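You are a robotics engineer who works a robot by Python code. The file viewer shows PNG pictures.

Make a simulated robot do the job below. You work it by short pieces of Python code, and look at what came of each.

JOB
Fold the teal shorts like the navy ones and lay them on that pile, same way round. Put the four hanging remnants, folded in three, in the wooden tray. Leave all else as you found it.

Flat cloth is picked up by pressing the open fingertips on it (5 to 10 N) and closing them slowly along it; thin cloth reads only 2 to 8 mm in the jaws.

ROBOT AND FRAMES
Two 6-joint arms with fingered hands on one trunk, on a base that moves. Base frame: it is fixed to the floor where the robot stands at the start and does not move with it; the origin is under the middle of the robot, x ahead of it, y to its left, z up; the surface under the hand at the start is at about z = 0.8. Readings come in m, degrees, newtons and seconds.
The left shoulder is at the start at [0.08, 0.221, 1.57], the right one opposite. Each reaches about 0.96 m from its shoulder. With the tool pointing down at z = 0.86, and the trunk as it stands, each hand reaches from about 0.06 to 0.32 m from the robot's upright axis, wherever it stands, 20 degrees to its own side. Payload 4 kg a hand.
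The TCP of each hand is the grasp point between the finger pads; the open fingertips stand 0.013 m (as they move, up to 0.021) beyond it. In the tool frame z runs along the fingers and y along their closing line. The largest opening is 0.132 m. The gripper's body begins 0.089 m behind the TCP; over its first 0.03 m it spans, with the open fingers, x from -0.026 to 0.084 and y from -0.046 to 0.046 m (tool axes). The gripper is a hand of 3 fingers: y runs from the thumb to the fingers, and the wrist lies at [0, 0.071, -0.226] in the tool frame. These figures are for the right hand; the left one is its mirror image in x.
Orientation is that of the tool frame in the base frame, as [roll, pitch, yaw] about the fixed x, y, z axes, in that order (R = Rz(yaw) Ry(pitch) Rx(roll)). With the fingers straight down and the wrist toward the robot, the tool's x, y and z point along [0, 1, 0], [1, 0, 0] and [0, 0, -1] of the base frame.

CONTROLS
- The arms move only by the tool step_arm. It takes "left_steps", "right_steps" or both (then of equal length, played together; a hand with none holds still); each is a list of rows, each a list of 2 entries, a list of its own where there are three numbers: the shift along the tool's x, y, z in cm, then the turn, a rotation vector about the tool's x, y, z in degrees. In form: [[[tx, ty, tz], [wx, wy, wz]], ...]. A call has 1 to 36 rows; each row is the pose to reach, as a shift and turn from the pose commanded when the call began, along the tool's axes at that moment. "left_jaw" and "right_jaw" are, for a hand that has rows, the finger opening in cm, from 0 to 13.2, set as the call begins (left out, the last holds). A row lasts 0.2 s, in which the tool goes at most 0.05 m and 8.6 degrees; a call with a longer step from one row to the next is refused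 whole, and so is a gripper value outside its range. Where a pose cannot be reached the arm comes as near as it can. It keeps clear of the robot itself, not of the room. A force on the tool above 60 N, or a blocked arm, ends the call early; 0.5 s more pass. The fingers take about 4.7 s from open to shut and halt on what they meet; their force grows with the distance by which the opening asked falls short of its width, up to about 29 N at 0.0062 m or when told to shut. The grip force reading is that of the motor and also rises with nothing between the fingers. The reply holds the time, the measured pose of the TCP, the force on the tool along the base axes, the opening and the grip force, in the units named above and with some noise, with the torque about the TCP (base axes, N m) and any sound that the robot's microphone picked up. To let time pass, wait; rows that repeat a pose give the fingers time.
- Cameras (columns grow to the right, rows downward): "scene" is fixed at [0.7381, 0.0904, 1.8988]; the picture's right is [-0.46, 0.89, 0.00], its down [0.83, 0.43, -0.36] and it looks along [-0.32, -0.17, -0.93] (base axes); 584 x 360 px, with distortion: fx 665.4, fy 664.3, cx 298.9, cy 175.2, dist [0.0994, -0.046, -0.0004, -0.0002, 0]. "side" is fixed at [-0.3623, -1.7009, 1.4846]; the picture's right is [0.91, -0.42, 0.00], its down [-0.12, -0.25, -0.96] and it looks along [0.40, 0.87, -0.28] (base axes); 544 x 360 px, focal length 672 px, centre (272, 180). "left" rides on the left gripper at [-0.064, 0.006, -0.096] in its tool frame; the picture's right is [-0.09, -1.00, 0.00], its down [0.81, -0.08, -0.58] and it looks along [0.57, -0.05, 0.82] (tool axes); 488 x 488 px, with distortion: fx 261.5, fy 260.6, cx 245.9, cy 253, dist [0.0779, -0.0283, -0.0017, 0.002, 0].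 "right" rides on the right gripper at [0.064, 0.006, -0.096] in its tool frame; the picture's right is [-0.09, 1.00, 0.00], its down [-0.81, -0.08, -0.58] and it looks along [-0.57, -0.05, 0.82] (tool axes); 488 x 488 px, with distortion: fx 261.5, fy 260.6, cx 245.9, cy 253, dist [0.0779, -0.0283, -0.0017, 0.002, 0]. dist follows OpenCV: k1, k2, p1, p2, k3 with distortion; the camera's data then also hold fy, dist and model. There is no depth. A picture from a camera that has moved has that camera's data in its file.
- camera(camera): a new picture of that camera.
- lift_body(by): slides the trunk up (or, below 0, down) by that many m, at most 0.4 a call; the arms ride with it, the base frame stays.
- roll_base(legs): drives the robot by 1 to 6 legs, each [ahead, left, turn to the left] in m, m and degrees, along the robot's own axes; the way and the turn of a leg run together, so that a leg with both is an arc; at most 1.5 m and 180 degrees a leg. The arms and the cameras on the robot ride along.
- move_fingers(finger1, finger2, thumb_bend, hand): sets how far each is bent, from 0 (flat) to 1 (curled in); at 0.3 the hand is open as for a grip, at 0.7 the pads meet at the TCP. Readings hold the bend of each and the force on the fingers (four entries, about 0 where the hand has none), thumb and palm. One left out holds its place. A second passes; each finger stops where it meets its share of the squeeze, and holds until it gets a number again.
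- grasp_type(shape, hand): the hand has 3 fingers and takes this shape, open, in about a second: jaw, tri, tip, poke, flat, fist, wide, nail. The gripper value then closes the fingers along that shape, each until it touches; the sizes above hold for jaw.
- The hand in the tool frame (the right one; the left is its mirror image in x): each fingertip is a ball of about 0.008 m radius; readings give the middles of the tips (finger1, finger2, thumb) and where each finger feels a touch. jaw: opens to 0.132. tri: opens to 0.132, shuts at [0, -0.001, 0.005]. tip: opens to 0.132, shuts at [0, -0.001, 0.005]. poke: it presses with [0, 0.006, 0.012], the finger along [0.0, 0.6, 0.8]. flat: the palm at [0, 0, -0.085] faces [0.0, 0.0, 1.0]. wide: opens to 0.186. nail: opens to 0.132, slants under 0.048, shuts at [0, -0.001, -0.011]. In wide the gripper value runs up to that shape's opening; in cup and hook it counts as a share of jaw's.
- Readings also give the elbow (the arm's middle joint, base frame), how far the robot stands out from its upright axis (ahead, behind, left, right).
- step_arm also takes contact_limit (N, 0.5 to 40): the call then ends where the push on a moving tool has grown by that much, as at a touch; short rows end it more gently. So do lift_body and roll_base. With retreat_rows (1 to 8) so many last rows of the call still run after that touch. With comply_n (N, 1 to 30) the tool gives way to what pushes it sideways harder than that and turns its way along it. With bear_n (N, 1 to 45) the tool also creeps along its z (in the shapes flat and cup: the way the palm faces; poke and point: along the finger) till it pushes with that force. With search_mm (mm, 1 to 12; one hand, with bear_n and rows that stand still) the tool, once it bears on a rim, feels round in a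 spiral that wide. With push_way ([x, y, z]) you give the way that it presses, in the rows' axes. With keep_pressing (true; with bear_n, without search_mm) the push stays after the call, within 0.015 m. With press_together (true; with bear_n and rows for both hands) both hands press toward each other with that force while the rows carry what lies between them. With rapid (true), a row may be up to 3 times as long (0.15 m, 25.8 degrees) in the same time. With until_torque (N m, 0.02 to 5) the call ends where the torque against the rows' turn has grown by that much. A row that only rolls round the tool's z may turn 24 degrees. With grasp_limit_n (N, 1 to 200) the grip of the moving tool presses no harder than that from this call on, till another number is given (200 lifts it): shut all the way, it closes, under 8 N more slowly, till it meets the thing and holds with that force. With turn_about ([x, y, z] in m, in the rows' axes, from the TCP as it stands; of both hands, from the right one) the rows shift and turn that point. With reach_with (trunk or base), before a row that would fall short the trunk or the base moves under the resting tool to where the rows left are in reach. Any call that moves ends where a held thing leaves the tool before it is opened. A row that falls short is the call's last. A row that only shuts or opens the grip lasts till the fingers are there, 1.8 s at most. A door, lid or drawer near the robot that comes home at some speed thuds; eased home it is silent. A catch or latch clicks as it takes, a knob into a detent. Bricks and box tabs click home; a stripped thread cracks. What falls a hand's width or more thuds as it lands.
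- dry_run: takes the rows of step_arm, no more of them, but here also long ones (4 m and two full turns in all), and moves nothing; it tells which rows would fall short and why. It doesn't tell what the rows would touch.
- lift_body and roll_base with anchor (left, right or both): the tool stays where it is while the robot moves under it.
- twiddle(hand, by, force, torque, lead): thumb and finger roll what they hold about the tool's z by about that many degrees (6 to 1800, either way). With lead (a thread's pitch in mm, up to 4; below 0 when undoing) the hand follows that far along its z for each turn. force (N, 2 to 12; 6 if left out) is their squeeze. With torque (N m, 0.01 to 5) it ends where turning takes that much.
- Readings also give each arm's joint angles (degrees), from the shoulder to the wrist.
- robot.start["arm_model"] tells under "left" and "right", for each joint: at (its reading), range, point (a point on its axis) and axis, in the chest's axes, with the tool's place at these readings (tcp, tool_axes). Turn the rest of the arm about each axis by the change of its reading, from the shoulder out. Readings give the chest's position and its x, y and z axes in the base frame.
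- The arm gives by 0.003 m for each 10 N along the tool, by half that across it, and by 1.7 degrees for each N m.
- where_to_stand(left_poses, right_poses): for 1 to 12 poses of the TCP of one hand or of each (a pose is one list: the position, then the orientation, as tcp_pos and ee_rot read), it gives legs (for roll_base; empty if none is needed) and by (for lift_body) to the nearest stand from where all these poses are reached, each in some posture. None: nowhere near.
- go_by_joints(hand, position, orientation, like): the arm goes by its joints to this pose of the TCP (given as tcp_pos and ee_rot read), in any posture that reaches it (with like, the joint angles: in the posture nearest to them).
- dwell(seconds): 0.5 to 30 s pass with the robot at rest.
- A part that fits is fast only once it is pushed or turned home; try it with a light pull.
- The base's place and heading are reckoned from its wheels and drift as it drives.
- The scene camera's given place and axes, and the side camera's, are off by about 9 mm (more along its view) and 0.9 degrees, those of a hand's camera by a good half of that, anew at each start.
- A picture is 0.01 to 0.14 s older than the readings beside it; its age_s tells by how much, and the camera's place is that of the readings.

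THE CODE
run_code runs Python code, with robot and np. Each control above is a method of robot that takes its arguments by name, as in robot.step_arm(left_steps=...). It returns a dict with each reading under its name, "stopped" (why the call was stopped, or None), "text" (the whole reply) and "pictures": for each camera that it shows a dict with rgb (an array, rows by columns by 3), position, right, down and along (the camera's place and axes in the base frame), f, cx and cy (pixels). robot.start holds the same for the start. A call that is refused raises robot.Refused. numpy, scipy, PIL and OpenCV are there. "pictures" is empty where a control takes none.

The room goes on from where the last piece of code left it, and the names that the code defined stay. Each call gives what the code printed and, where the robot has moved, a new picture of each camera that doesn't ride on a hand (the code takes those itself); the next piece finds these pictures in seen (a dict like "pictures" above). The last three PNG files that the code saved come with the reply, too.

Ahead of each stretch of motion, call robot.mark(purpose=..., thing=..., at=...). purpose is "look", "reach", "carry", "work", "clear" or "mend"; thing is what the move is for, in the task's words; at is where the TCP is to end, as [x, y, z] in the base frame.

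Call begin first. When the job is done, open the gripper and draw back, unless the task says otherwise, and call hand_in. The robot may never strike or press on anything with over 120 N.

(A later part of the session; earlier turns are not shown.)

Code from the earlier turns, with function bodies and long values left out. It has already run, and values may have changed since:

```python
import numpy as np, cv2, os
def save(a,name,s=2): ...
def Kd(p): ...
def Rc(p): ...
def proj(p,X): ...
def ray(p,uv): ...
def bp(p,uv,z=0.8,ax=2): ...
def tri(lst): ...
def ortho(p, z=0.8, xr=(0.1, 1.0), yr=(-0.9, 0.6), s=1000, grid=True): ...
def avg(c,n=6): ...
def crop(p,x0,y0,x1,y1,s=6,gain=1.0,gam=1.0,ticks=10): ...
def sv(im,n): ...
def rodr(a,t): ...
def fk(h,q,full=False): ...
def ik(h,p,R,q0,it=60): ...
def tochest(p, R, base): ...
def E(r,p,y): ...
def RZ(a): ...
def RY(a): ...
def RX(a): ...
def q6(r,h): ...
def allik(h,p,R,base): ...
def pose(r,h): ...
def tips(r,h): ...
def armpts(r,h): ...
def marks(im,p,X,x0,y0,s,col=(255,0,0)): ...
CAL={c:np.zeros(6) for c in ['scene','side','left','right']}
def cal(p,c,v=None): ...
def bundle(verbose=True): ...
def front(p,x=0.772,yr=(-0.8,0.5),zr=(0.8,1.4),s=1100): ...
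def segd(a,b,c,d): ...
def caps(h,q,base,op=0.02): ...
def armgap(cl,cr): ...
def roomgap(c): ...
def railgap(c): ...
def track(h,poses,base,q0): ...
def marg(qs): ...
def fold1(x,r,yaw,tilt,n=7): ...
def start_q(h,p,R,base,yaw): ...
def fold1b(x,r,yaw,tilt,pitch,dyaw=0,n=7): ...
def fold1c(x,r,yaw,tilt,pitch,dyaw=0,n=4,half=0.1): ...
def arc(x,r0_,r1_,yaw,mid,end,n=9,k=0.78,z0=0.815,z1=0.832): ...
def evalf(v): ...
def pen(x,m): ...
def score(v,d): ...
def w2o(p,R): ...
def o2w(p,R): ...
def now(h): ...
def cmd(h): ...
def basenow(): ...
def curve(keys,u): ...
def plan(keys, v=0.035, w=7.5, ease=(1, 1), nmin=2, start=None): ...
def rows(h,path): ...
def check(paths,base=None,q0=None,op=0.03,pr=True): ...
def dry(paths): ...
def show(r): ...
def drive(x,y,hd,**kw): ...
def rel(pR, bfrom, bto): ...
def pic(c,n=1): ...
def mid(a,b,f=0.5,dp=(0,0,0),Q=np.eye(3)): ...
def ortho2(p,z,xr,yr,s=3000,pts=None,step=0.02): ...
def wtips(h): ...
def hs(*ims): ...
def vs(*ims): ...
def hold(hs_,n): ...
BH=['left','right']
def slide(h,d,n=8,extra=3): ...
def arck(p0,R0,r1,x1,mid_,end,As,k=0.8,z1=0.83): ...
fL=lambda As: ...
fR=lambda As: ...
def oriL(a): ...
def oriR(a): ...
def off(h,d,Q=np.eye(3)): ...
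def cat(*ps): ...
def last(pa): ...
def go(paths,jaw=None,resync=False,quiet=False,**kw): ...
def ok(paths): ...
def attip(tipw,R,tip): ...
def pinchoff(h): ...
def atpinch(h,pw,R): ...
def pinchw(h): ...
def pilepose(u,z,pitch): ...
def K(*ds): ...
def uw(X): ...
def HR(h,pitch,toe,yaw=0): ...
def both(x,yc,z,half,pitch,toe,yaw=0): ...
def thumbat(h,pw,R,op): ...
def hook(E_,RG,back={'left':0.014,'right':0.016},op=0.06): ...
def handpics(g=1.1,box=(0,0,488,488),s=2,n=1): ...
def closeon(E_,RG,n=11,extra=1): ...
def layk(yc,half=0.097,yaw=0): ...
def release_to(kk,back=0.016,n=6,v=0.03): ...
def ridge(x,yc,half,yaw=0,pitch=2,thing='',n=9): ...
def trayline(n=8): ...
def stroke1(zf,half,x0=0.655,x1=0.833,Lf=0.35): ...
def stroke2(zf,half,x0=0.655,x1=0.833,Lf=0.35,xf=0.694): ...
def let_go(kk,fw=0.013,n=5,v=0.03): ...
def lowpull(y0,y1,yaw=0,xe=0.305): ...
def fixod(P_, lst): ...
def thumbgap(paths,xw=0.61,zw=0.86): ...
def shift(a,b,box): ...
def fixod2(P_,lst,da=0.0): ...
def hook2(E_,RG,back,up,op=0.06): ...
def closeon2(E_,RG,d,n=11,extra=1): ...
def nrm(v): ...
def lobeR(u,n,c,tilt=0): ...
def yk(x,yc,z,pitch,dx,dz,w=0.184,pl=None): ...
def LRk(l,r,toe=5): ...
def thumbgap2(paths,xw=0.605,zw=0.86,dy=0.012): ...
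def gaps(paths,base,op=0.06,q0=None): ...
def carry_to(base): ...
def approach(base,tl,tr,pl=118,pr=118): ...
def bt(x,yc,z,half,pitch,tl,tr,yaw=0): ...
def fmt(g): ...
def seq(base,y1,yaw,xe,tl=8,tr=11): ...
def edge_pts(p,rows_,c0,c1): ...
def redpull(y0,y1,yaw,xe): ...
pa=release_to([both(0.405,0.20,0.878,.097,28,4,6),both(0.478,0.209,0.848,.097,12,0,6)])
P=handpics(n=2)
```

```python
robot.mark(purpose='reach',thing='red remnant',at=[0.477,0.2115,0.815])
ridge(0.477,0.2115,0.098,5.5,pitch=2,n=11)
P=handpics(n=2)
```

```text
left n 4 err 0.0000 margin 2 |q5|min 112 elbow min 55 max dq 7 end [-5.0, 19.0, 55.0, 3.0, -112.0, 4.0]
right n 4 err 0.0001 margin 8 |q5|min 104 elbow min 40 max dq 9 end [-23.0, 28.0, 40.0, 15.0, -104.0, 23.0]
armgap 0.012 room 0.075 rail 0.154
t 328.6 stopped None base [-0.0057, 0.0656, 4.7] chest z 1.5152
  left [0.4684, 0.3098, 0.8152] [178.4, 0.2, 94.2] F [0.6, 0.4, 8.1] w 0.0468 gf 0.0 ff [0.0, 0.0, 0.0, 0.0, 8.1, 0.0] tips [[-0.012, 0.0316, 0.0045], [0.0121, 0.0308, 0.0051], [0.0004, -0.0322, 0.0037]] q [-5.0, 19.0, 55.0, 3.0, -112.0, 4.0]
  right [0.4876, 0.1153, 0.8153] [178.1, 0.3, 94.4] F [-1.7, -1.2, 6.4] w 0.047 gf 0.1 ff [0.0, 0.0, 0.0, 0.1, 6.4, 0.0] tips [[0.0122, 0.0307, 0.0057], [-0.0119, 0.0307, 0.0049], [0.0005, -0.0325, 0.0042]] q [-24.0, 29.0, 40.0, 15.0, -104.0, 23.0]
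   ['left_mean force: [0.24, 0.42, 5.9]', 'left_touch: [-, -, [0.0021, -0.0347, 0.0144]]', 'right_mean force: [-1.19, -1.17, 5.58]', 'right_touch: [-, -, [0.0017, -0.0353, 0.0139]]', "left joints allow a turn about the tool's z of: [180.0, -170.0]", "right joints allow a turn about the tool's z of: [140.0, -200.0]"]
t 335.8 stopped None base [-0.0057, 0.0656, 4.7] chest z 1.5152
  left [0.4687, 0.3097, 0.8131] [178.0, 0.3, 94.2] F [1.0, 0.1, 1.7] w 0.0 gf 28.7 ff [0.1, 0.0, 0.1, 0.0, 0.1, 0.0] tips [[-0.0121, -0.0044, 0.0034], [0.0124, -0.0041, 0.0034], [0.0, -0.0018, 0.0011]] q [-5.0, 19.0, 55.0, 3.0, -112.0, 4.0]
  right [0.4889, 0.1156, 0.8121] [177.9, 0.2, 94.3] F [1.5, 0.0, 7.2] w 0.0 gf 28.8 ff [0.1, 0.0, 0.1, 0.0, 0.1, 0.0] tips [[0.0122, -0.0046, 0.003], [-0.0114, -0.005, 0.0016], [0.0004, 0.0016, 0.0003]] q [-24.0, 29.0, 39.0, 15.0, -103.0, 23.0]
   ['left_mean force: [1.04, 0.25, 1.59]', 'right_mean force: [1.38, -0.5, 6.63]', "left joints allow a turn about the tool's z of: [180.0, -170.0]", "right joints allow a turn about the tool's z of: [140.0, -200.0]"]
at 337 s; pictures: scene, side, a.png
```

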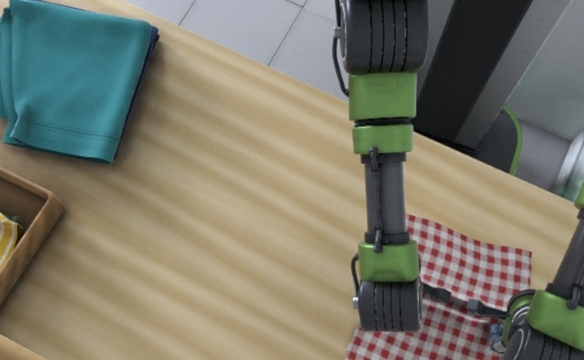

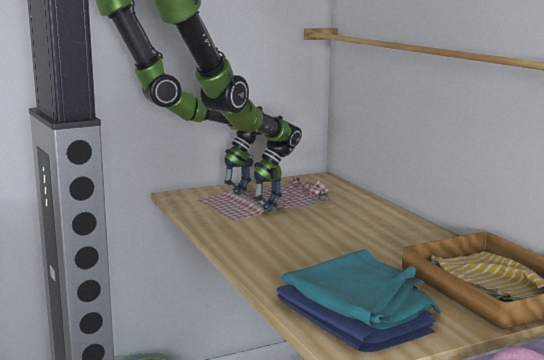

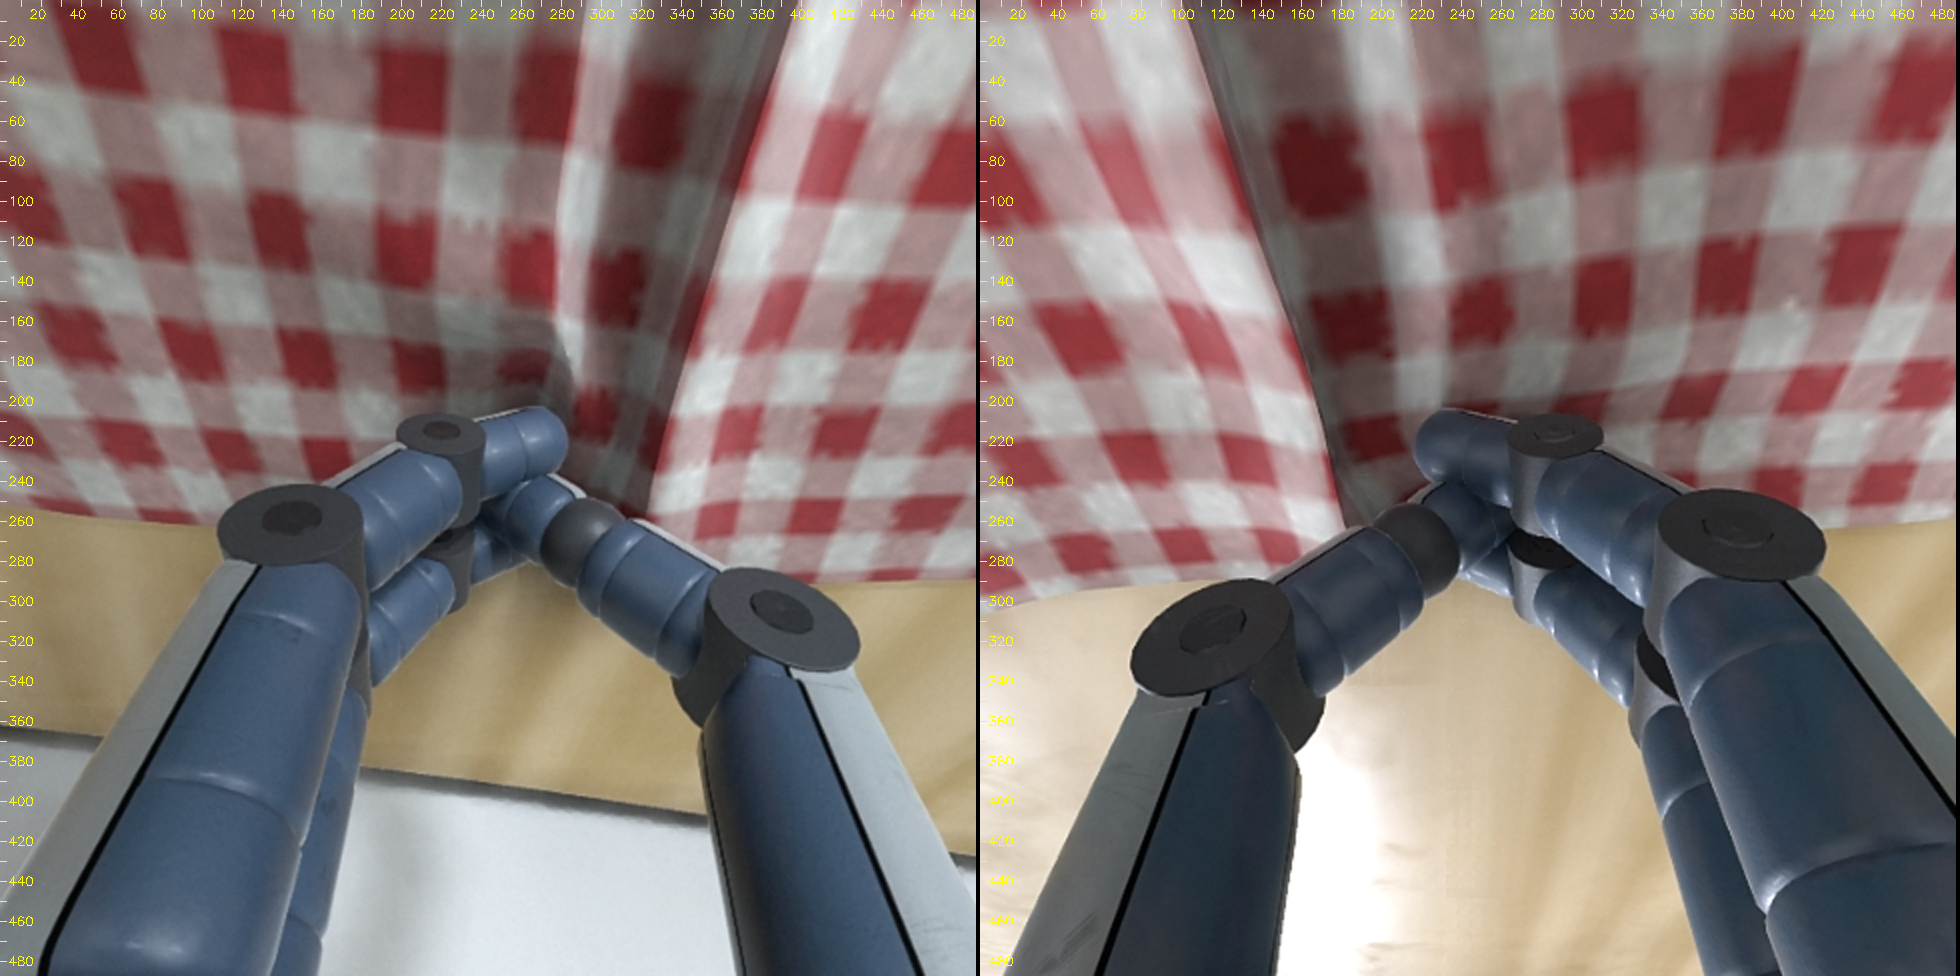

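```python
P={c:pic(c,4) for c in CAL}
sv(hs(ortho2(P['scene'],0.802,(0.28,0.62),(0.04,0.38),s=1900),ortho2(P['left'],0.802,(0.28,0.62),(0.04,0.38),s=1900),ortho2(P['right'],0.802,(0.28,0.62),(0.04,0.38),s=1900)),'a.png')
sv(crop(P['side'],190,165,340,230,12,1.15),'b.png')
sv(crop(P['scene'],330,200,560,360,7,1.1),'c.png')
for h in BH: print(wtips(h).round(4).tolist())
```

```text
[[0.4656, 0.2972, 0.8096], [0.4635, 0.3216, 0.8095], [0.4669, 0.3095, 0.8119]]
[[0.4832, 0.1273, 0.8089], [0.4851, 0.1038, 0.8104], [0.4905, 0.1162, 0.8119]]
at 342 s; pictures: a.png, b.png, c.png
```

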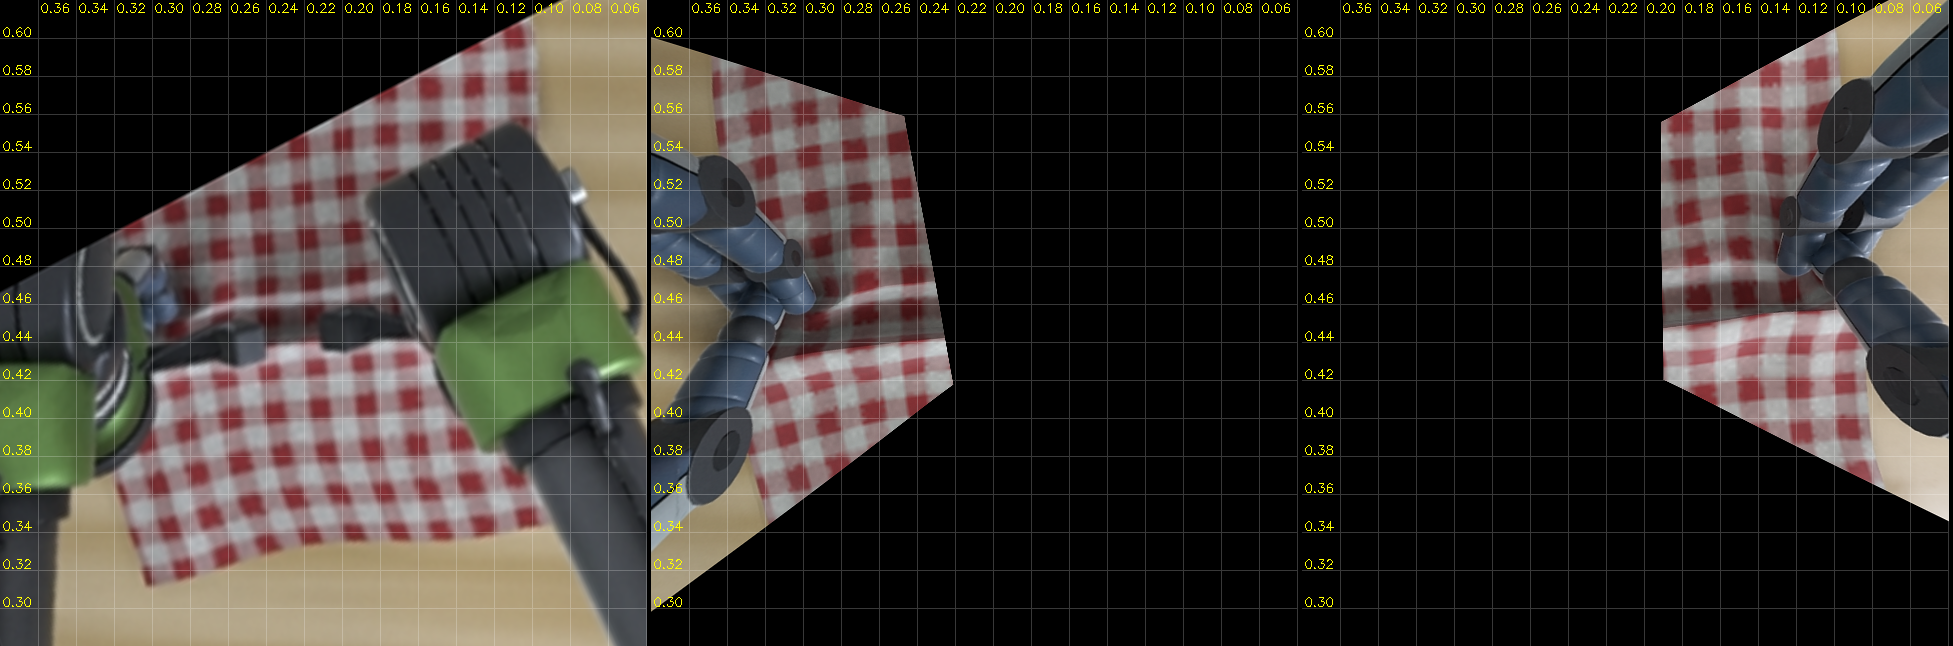

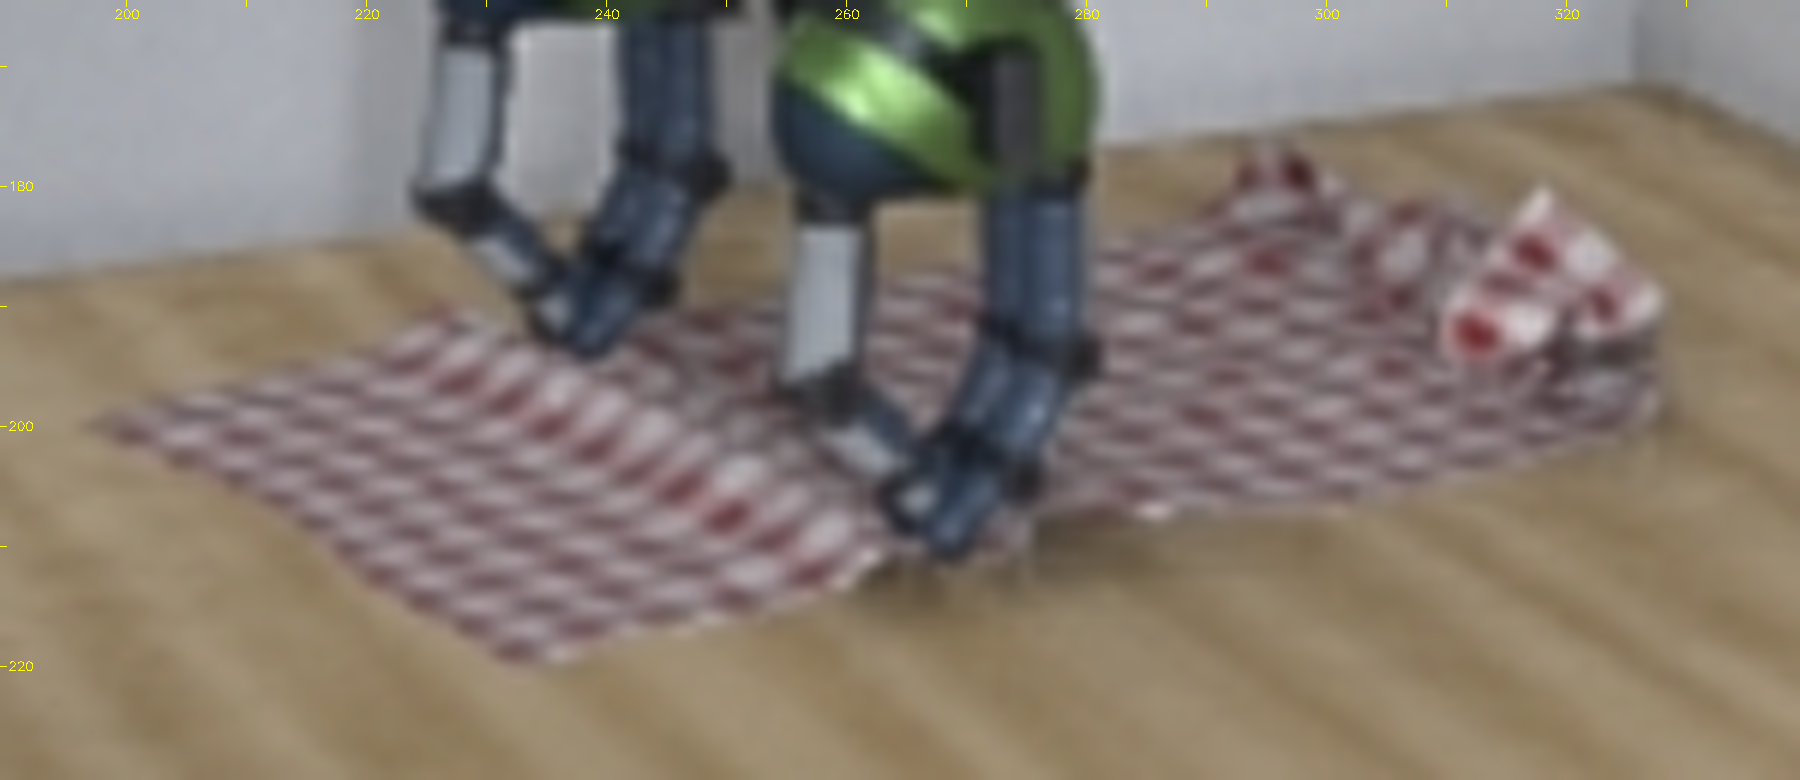

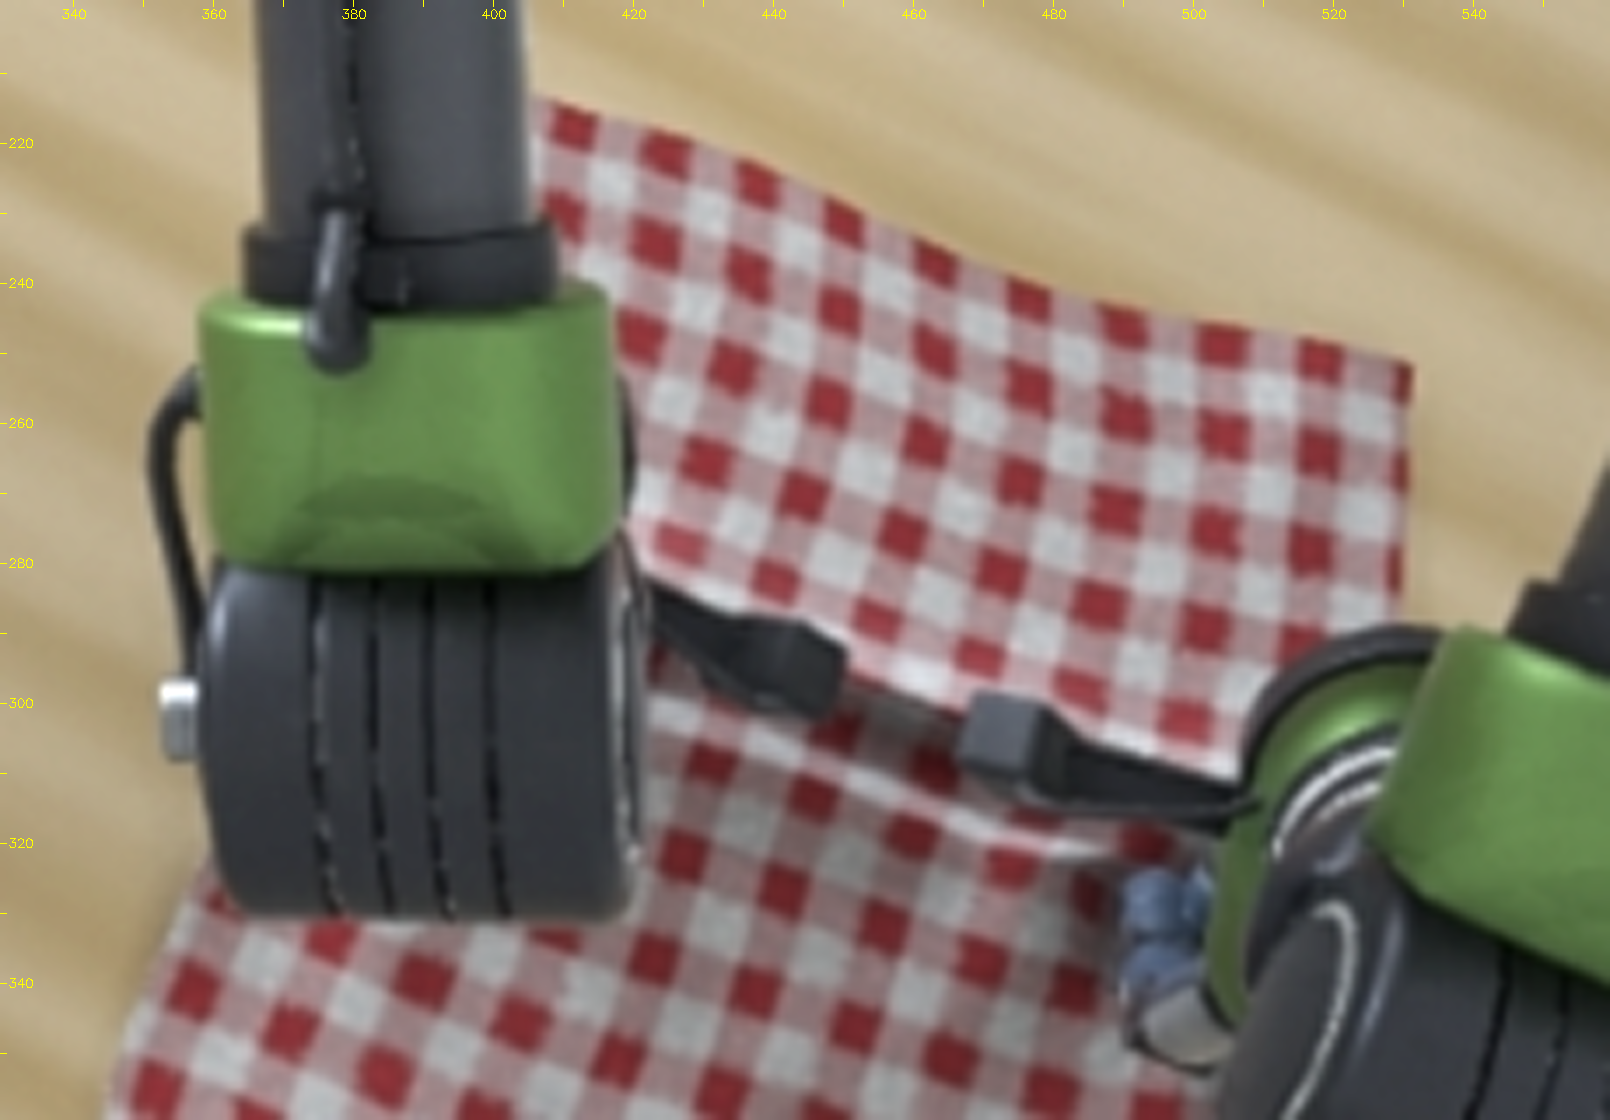

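```python
robot.mark(purpose='mend',thing='red remnant',at=[0.490,0.213,0.832])
pa=plan(K(both(0.481,0.212,0.827,0.098,2,0,5.5),both(0.490,0.213,0.833,0.098,1.5,0,5.5)),v=0.006,nmin=6)
check(pa,op=0.04)
assert ok(pa)
go(pa,jaw=4)
P=handpics(n=3)
sv(hs(ortho2(P['scene'],0.802,(0.28,0.62),(0.04,0.38),s=1900),ortho2(P['left'],0.802,(0.28,0.62),(0.04,0.38),s=1900),ortho2(P['right'],0.802,(0.28,0.62),(0.04,0.38),s=1900)),'b.png')
sv(crop(P['side'],190,165,340,230,12,1.15),'c.png')
```

```text
left n 7 err 0.0000 margin 0 |q5|min 112 elbow min 54 max dq 1 end [-5.0, 21.0, 55.0, 3.0, -115.0, 4.0]
right n 7 err 0.0001 margin 9 |q5|min 102 elbow min 38 max dq 2 end [-23.0, 30.0, 40.0, 15.0, -106.0, 23.0]
armgap 0.014 room 0.073 rail 0.138
t 345.4 stopped None base [-0.0057, 0.0656, 4.7] chest z 1.5152
  left [0.4799, 0.3102, 0.8326] [178.2, -0.1, 94.2] F [0.3, 0.0, -0.3] w 0.0399 gf 0.0 ff [0.0, 0.0, 0.0, 0.1, 0.0, 0.1] tips [[-0.0122, 0.028, 0.0052], [0.0121, 0.0265, 0.0049], [-0.0002, -0.0289, 0.004]] q [-5.0, 20.0, 57.0, 3.0, -115.0, 5.0]
  right [0.497, 0.1146, 0.8301] [178.3, -0.2, 94.3] F [-0.5, -0.4, 0.1] w 0.0396 gf 0.0 ff [0.0, 0.0, 0.0, 0.1, 0.0, 0.0] tips [[0.0111, 0.0275, 0.005], [-0.0115, 0.0276, 0.005], [0.0003, -0.0287, 0.0033]] q [-23.0, 28.0, 43.0, 15.0, -107.0, 23.0]
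   ["left joints allow a turn about the tool's z of: [180.0, -170.0]", "right joints allow a turn about the tool's z of: [140.0, -200.0]"]
at 345 s; pictures: scene, side, a.png, b.png, c.png
```

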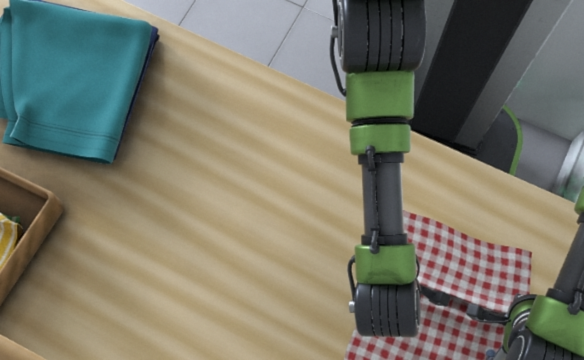

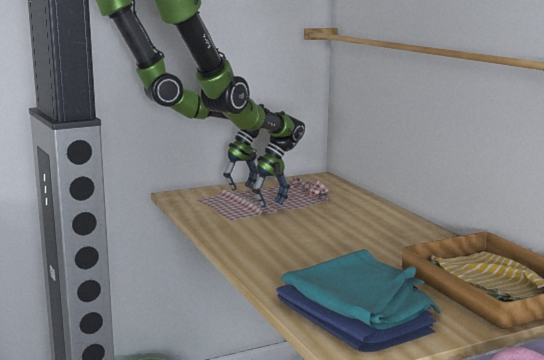

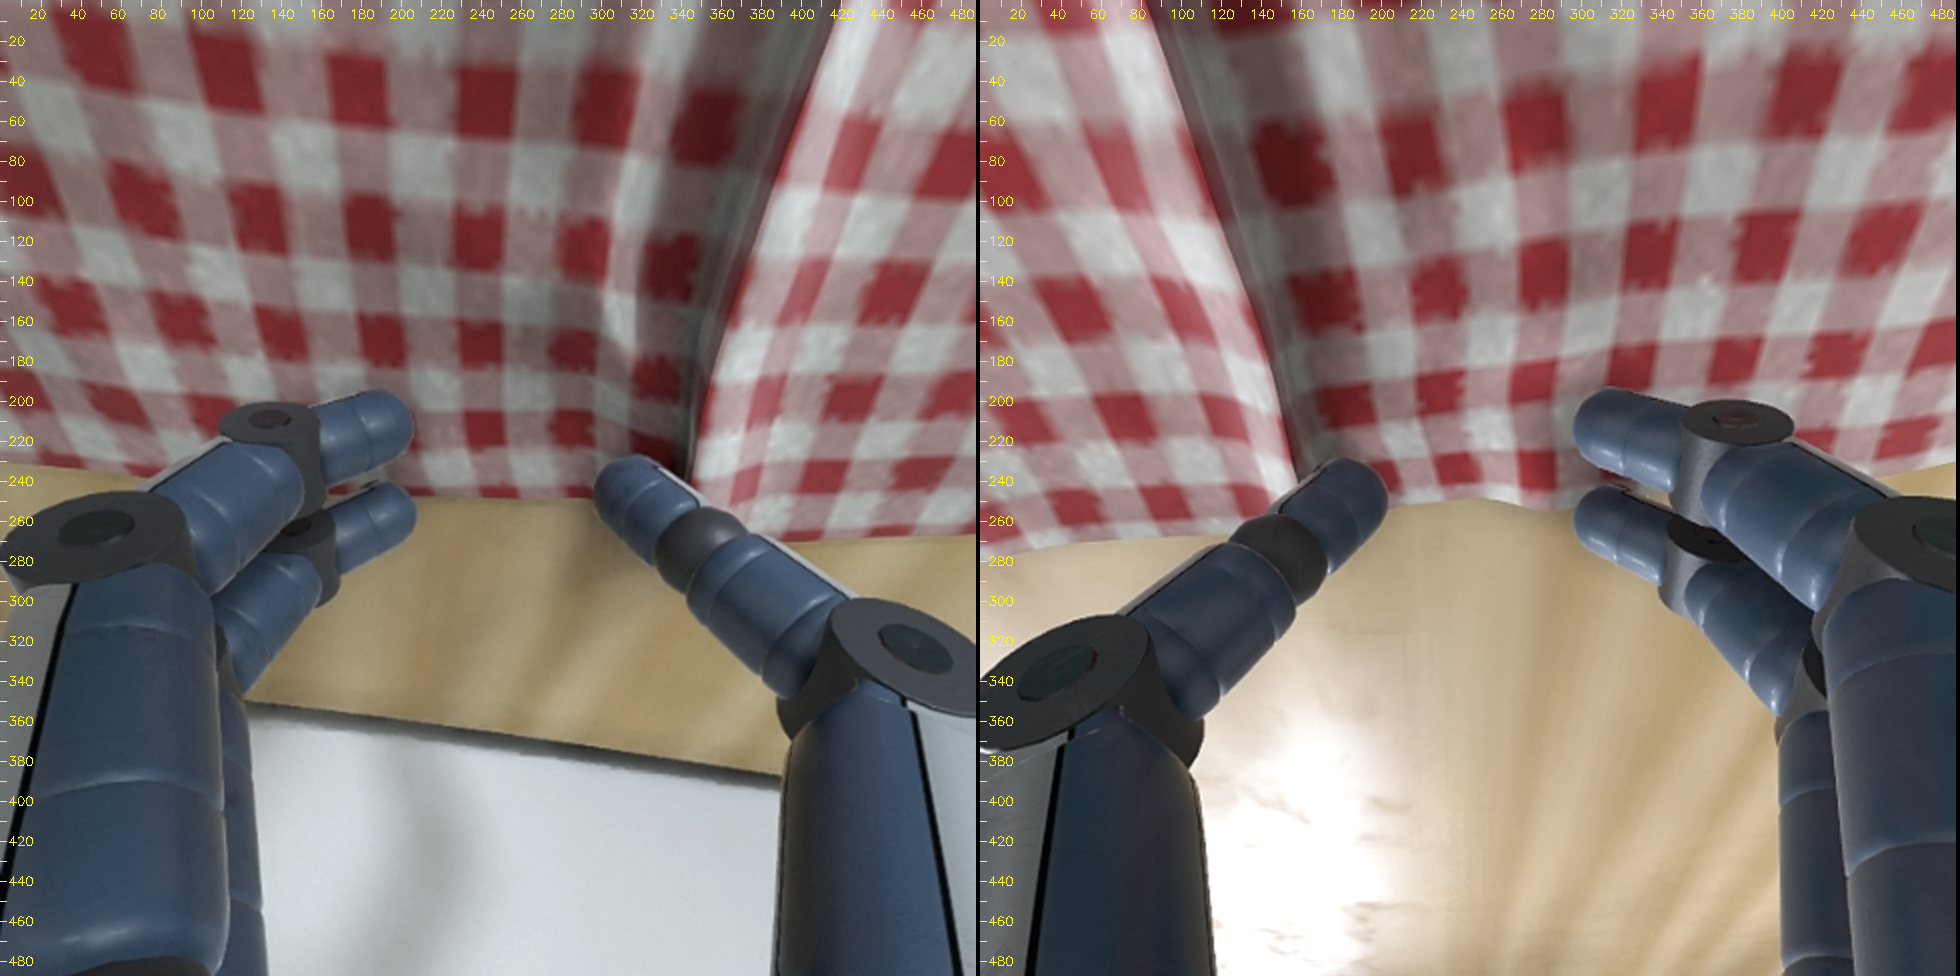

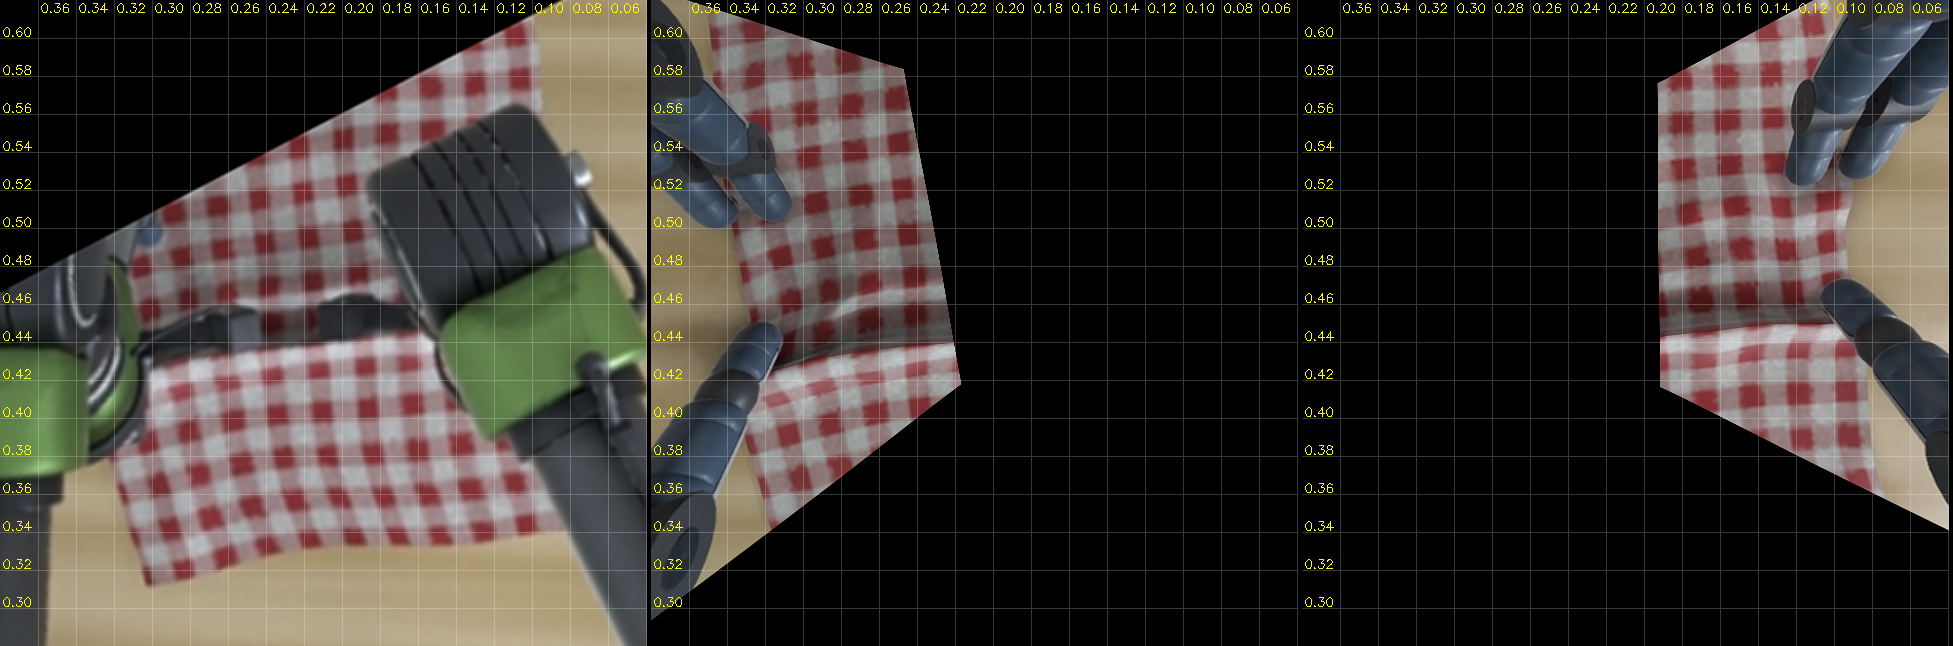

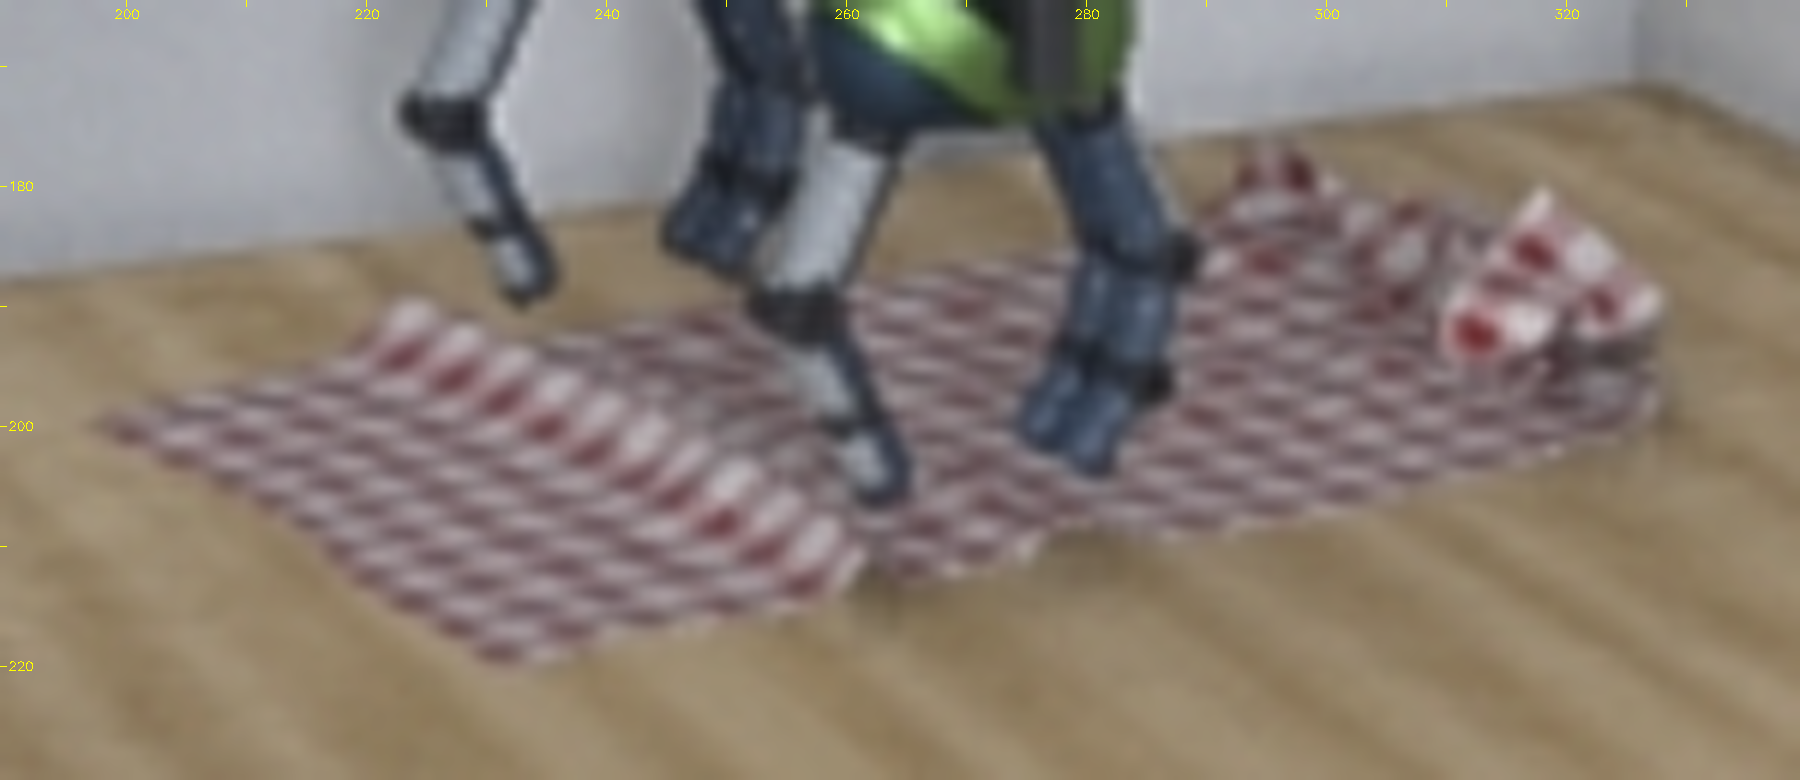

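```python
def lev(xl,xr,z,pl,pr): return {'left':(np.array([xl,0.310,z]),HR('left',pl,0,5.5)),'right':(np.array([xr,0.115,z]),HR('right',pr,0,5.5))}
pa=plan(K(lev(0.476,0.497,0.8165,0.7,0.6)),v=0.008)
check(pa,op=0.04); assert ok(pa)
robot.mark(purpose='reach',thing='red remnant',at=[0.486,0.2125,0.815])
go(pa,quiet=True)
r=go(hold(BH,4),bear_n=9,resync=True)
for h in BH: print(wtips(h).round(4).tolist())
```

```text
left n 5 err 0.0001 margin 1 |q5|min 112 elbow min 50 max dq 2 end [-5.0, 22.0, 50.0, 3.0, -112.0, 4.0]
right n 5 err 0.0002 margin 9 |q5|min 101 elbow min 31 max dq 3 end [-23.0, 34.0, 31.0, 15.0, -101.0, 21.0]
armgap 0.014 room 0.073 rail 0.138
t 348.2 stopped None base [-0.0057, 0.0656, 4.7] chest z 1.5153
  left [0.4753, 0.3093, 0.8148] [179.8, -0.1, 94.1] F [-0.6, 1.3, 10.8] w 0.0405 gf 0.1 ff [0.1, 0.0, 0.0, 0.0, 0.1, 0.0] tips [[-0.0122, 0.028, 0.0052], [0.0117, 0.0277, 0.0055], [-0.0002, -0.0289, 0.004]] q [-5.0, 22.0, 50.0, 3.0, -112.0, 4.0]
  right [0.4953, 0.1142, 0.8147] [179.9, -0.2, 94.4] F [0.2, -1.4, 11.4] w 0.0403 gf 0.1 ff [0.0, 0.1, 0.0, 0.0, 0.0, 0.0] tips [[0.0111, 0.0275, 0.005], [-0.0115, 0.0276, 0.005], [0.0003, -0.0287, 0.0033]] q [-23.0, 33.0, 31.0, 15.0, -102.0, 21.0]
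   ['left_mean force: [-0.26, 0.95, 7.8]', 'right_mean force: [0.26, -1.13, 7.73]', "left joints allow a turn about the tool's z of: [180.0, -170.0]", "right joints allow a turn about the tool's z of: [150.0, -200.0]"]
[[0.5043, 0.2998, 0.8097], [0.5018, 0.3236, 0.8094], [0.4466, 0.3064, 0.8107]]
[[0.5216, 0.1279, 0.8098], [0.5239, 0.1055, 0.8097], [0.4667, 0.1116, 0.8114]]
at 348 s; pictures: scene, side
```

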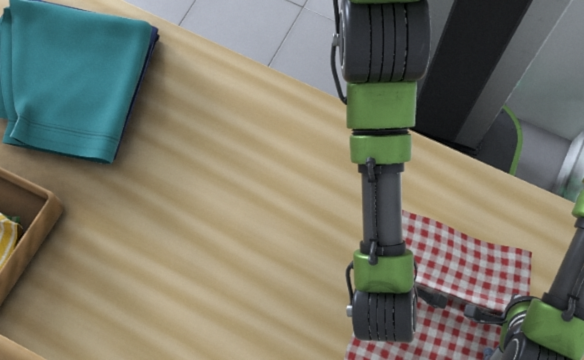

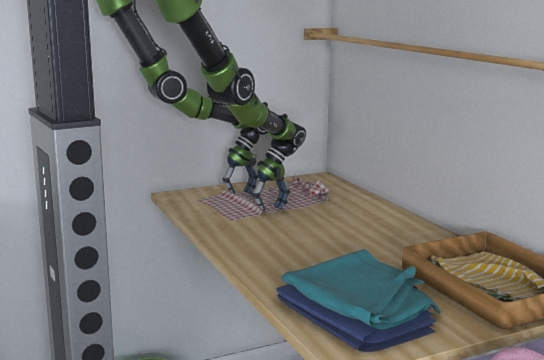

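```python
print(r['text'])
P=handpics(n=2)
```

```text
time_s: 348.2
left_tcp_pos: [0.4782, 0.287, 0.8148]
left_ee_rot: [179.8, -0.1, 94.1]
left_contact_force: [-0.6, 1.3, 10.8]
left_mean force: [-0.26, 0.95, 7.8]
left_moment: [-0.07, 0.29, 0.01]
left_gripper_width: 0.0405
left_gripper_force: 0.1
left_shape: jaw
left_bend: [0.58, 0.58, 0.58]
left_finger forces: [0.1, 0.0, 0.0, 0.0, 0.1, 0.0]
left_fingertips: [[-0.0122, 0.028, 0.0052], [0.0117, 0.0277, 0.0055], [-0.0002, -0.0289, 0.004]]
left_joint angles: [-4.9, 22.4, 0.0, 49.6, 2.8, -111.6, 4.4]
left_elbow: [0.233, 0.292, 1.183]
right_tcp_pos: [0.4938, 0.0914, 0.8147]
right_ee_rot: [179.9, -0.2, 94.4]
right_contact_force: [0.2, -1.4, 11.4]
right_mean force: [0.26, -1.13, 7.73]
right_moment: [-0.05, 0.33, 0.04]
right_gripper_width: 0.0403
right_gripper_force: 0.1
right_shape: jaw
right_bend: [0.58, 0.58, 0.58]
right_finger forces: [0.0, 0.1, 0.0, 0.0, 0.0, 0.0]
right_fingertips: [[0.0111, 0.0275, 0.005], [-0.0115, 0.0276, 0.005], [0.0003, -0.0287, 0.0033]]
right_joint angles: [-22.6, 33.3, 0.0, 31.1, 14.9, -101.5, 20.9]
right_elbow: [0.303, -0.038, 1.223]
left joints allow a turn about the tool's z of: [180.0, -170.0]
right joints allow a turn about the tool's z of: [150.0, -200.0]
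trunk travel left (down, up): [-0.768, 0.072]
robot x, y, heading: [-0.0057, 0.0656, 4.7]
stands out: [0.63, 0.29, 0.3, 0.31]
chest position: [-0.0044, 0.0662, 1.5153]
chest axes: [[0.9965, 0.0834, -0.0011], [-0.0834, 0.9965, -0.0002], [0.0011, 0.0002, 1.0]]
at 348 s; pictures: a.png
```

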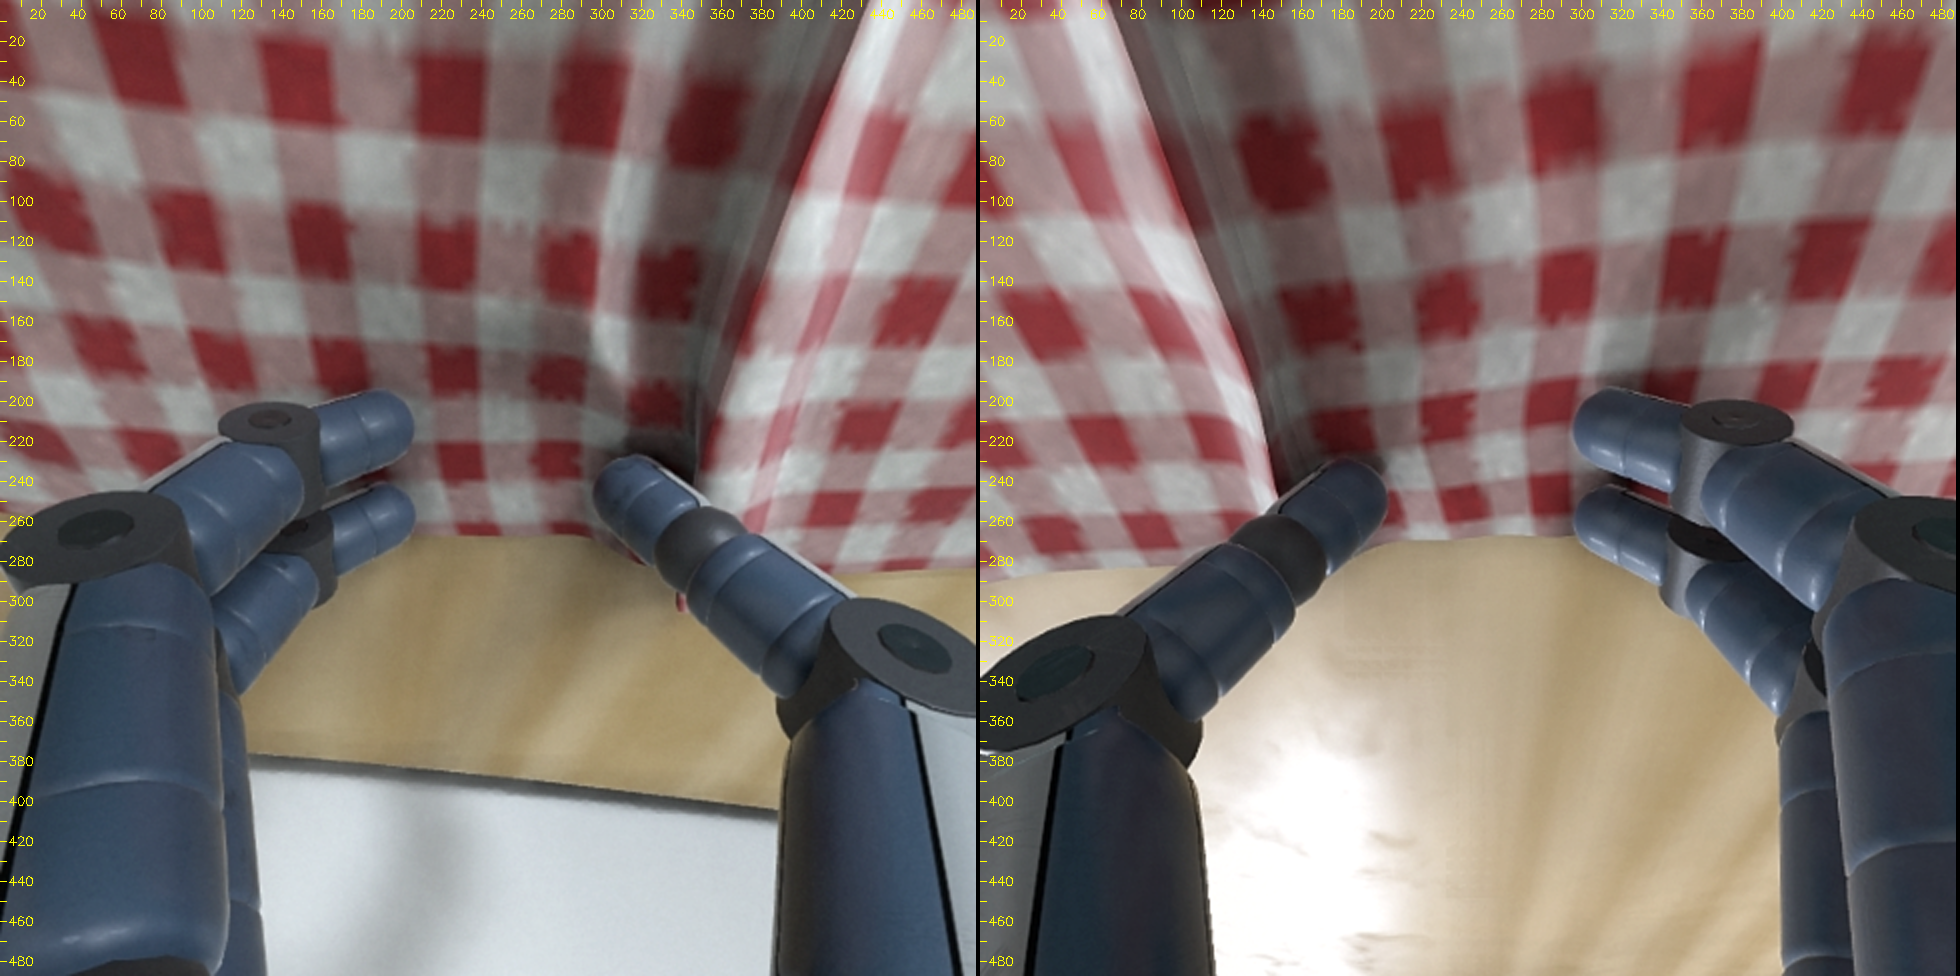

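```python
def tipby(d,n=3):
    out={}
    for h in BH:
        p,R=cmd(h); out[h]=[(p+[0,0,-0.029*np.radians(d[h])],RZ(5.5)@RY(d[h])@RZ(-5.5)@R)]*n
    return out
r=go(tipby({'left':0.9,'right':0.9}),bear_n=9,resync=True)
for h in BH: print(wtips(h).round(4).tolist(),r[h+'_moment'])
```

```text
t 349.0 stopped None base [-0.0057, 0.0656, 4.7] chest z 1.5151
  left [0.4757, 0.3095, 0.8149] [-179.9, -0.1, 94.1] F [-0.1, 1.1, 8.7] w 0.04 gf 0.1 ff [0.0, 0.0, 0.0, 0.0, 0.0, 0.2] tips [[-0.0122, 0.028, 0.0052], [0.0117, 0.0277, 0.0055], [-0.0002, -0.0289, 0.004]] q [-5.0, 23.0, 49.0, 3.0, -112.0, 4.0]
  right [0.4966, 0.1145, 0.8151] [-179.6, 0.1, 94.0] F [1.0, -1.1, 9.2] w 0.0391 gf 0.0 ff [0.0, 0.0, 0.1, 0.0, 0.0, 0.0] tips [[0.0111, 0.0275, 0.005], [-0.012, 0.0274, 0.0051], [-0.0002, -0.0299, 0.0039]] q [-22.0, 34.0, 29.0, 15.0, -101.0, 21.0]
   ['left_mean force: [-0.35, 1.12, 10.17]', 'right_mean force: [1.09, -1.0, 9.89]', "left joints allow a turn about the tool's z of: [180.0, -170.0]", "right joints allow a turn about the tool's z of: [150.0, -200.0]"]
[[0.5047, 0.3, 0.8096], [0.5022, 0.3237, 0.8094], [0.4469, 0.3065, 0.811]] [-0.06, 0.03, 0.02]
[[0.5229, 0.1281, 0.8099], [0.525, 0.1051, 0.8098], [0.4668, 0.1115, 0.8114]] [-0.02, 0.1, 0.04]
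at 349 s; pictures: scene, side
```

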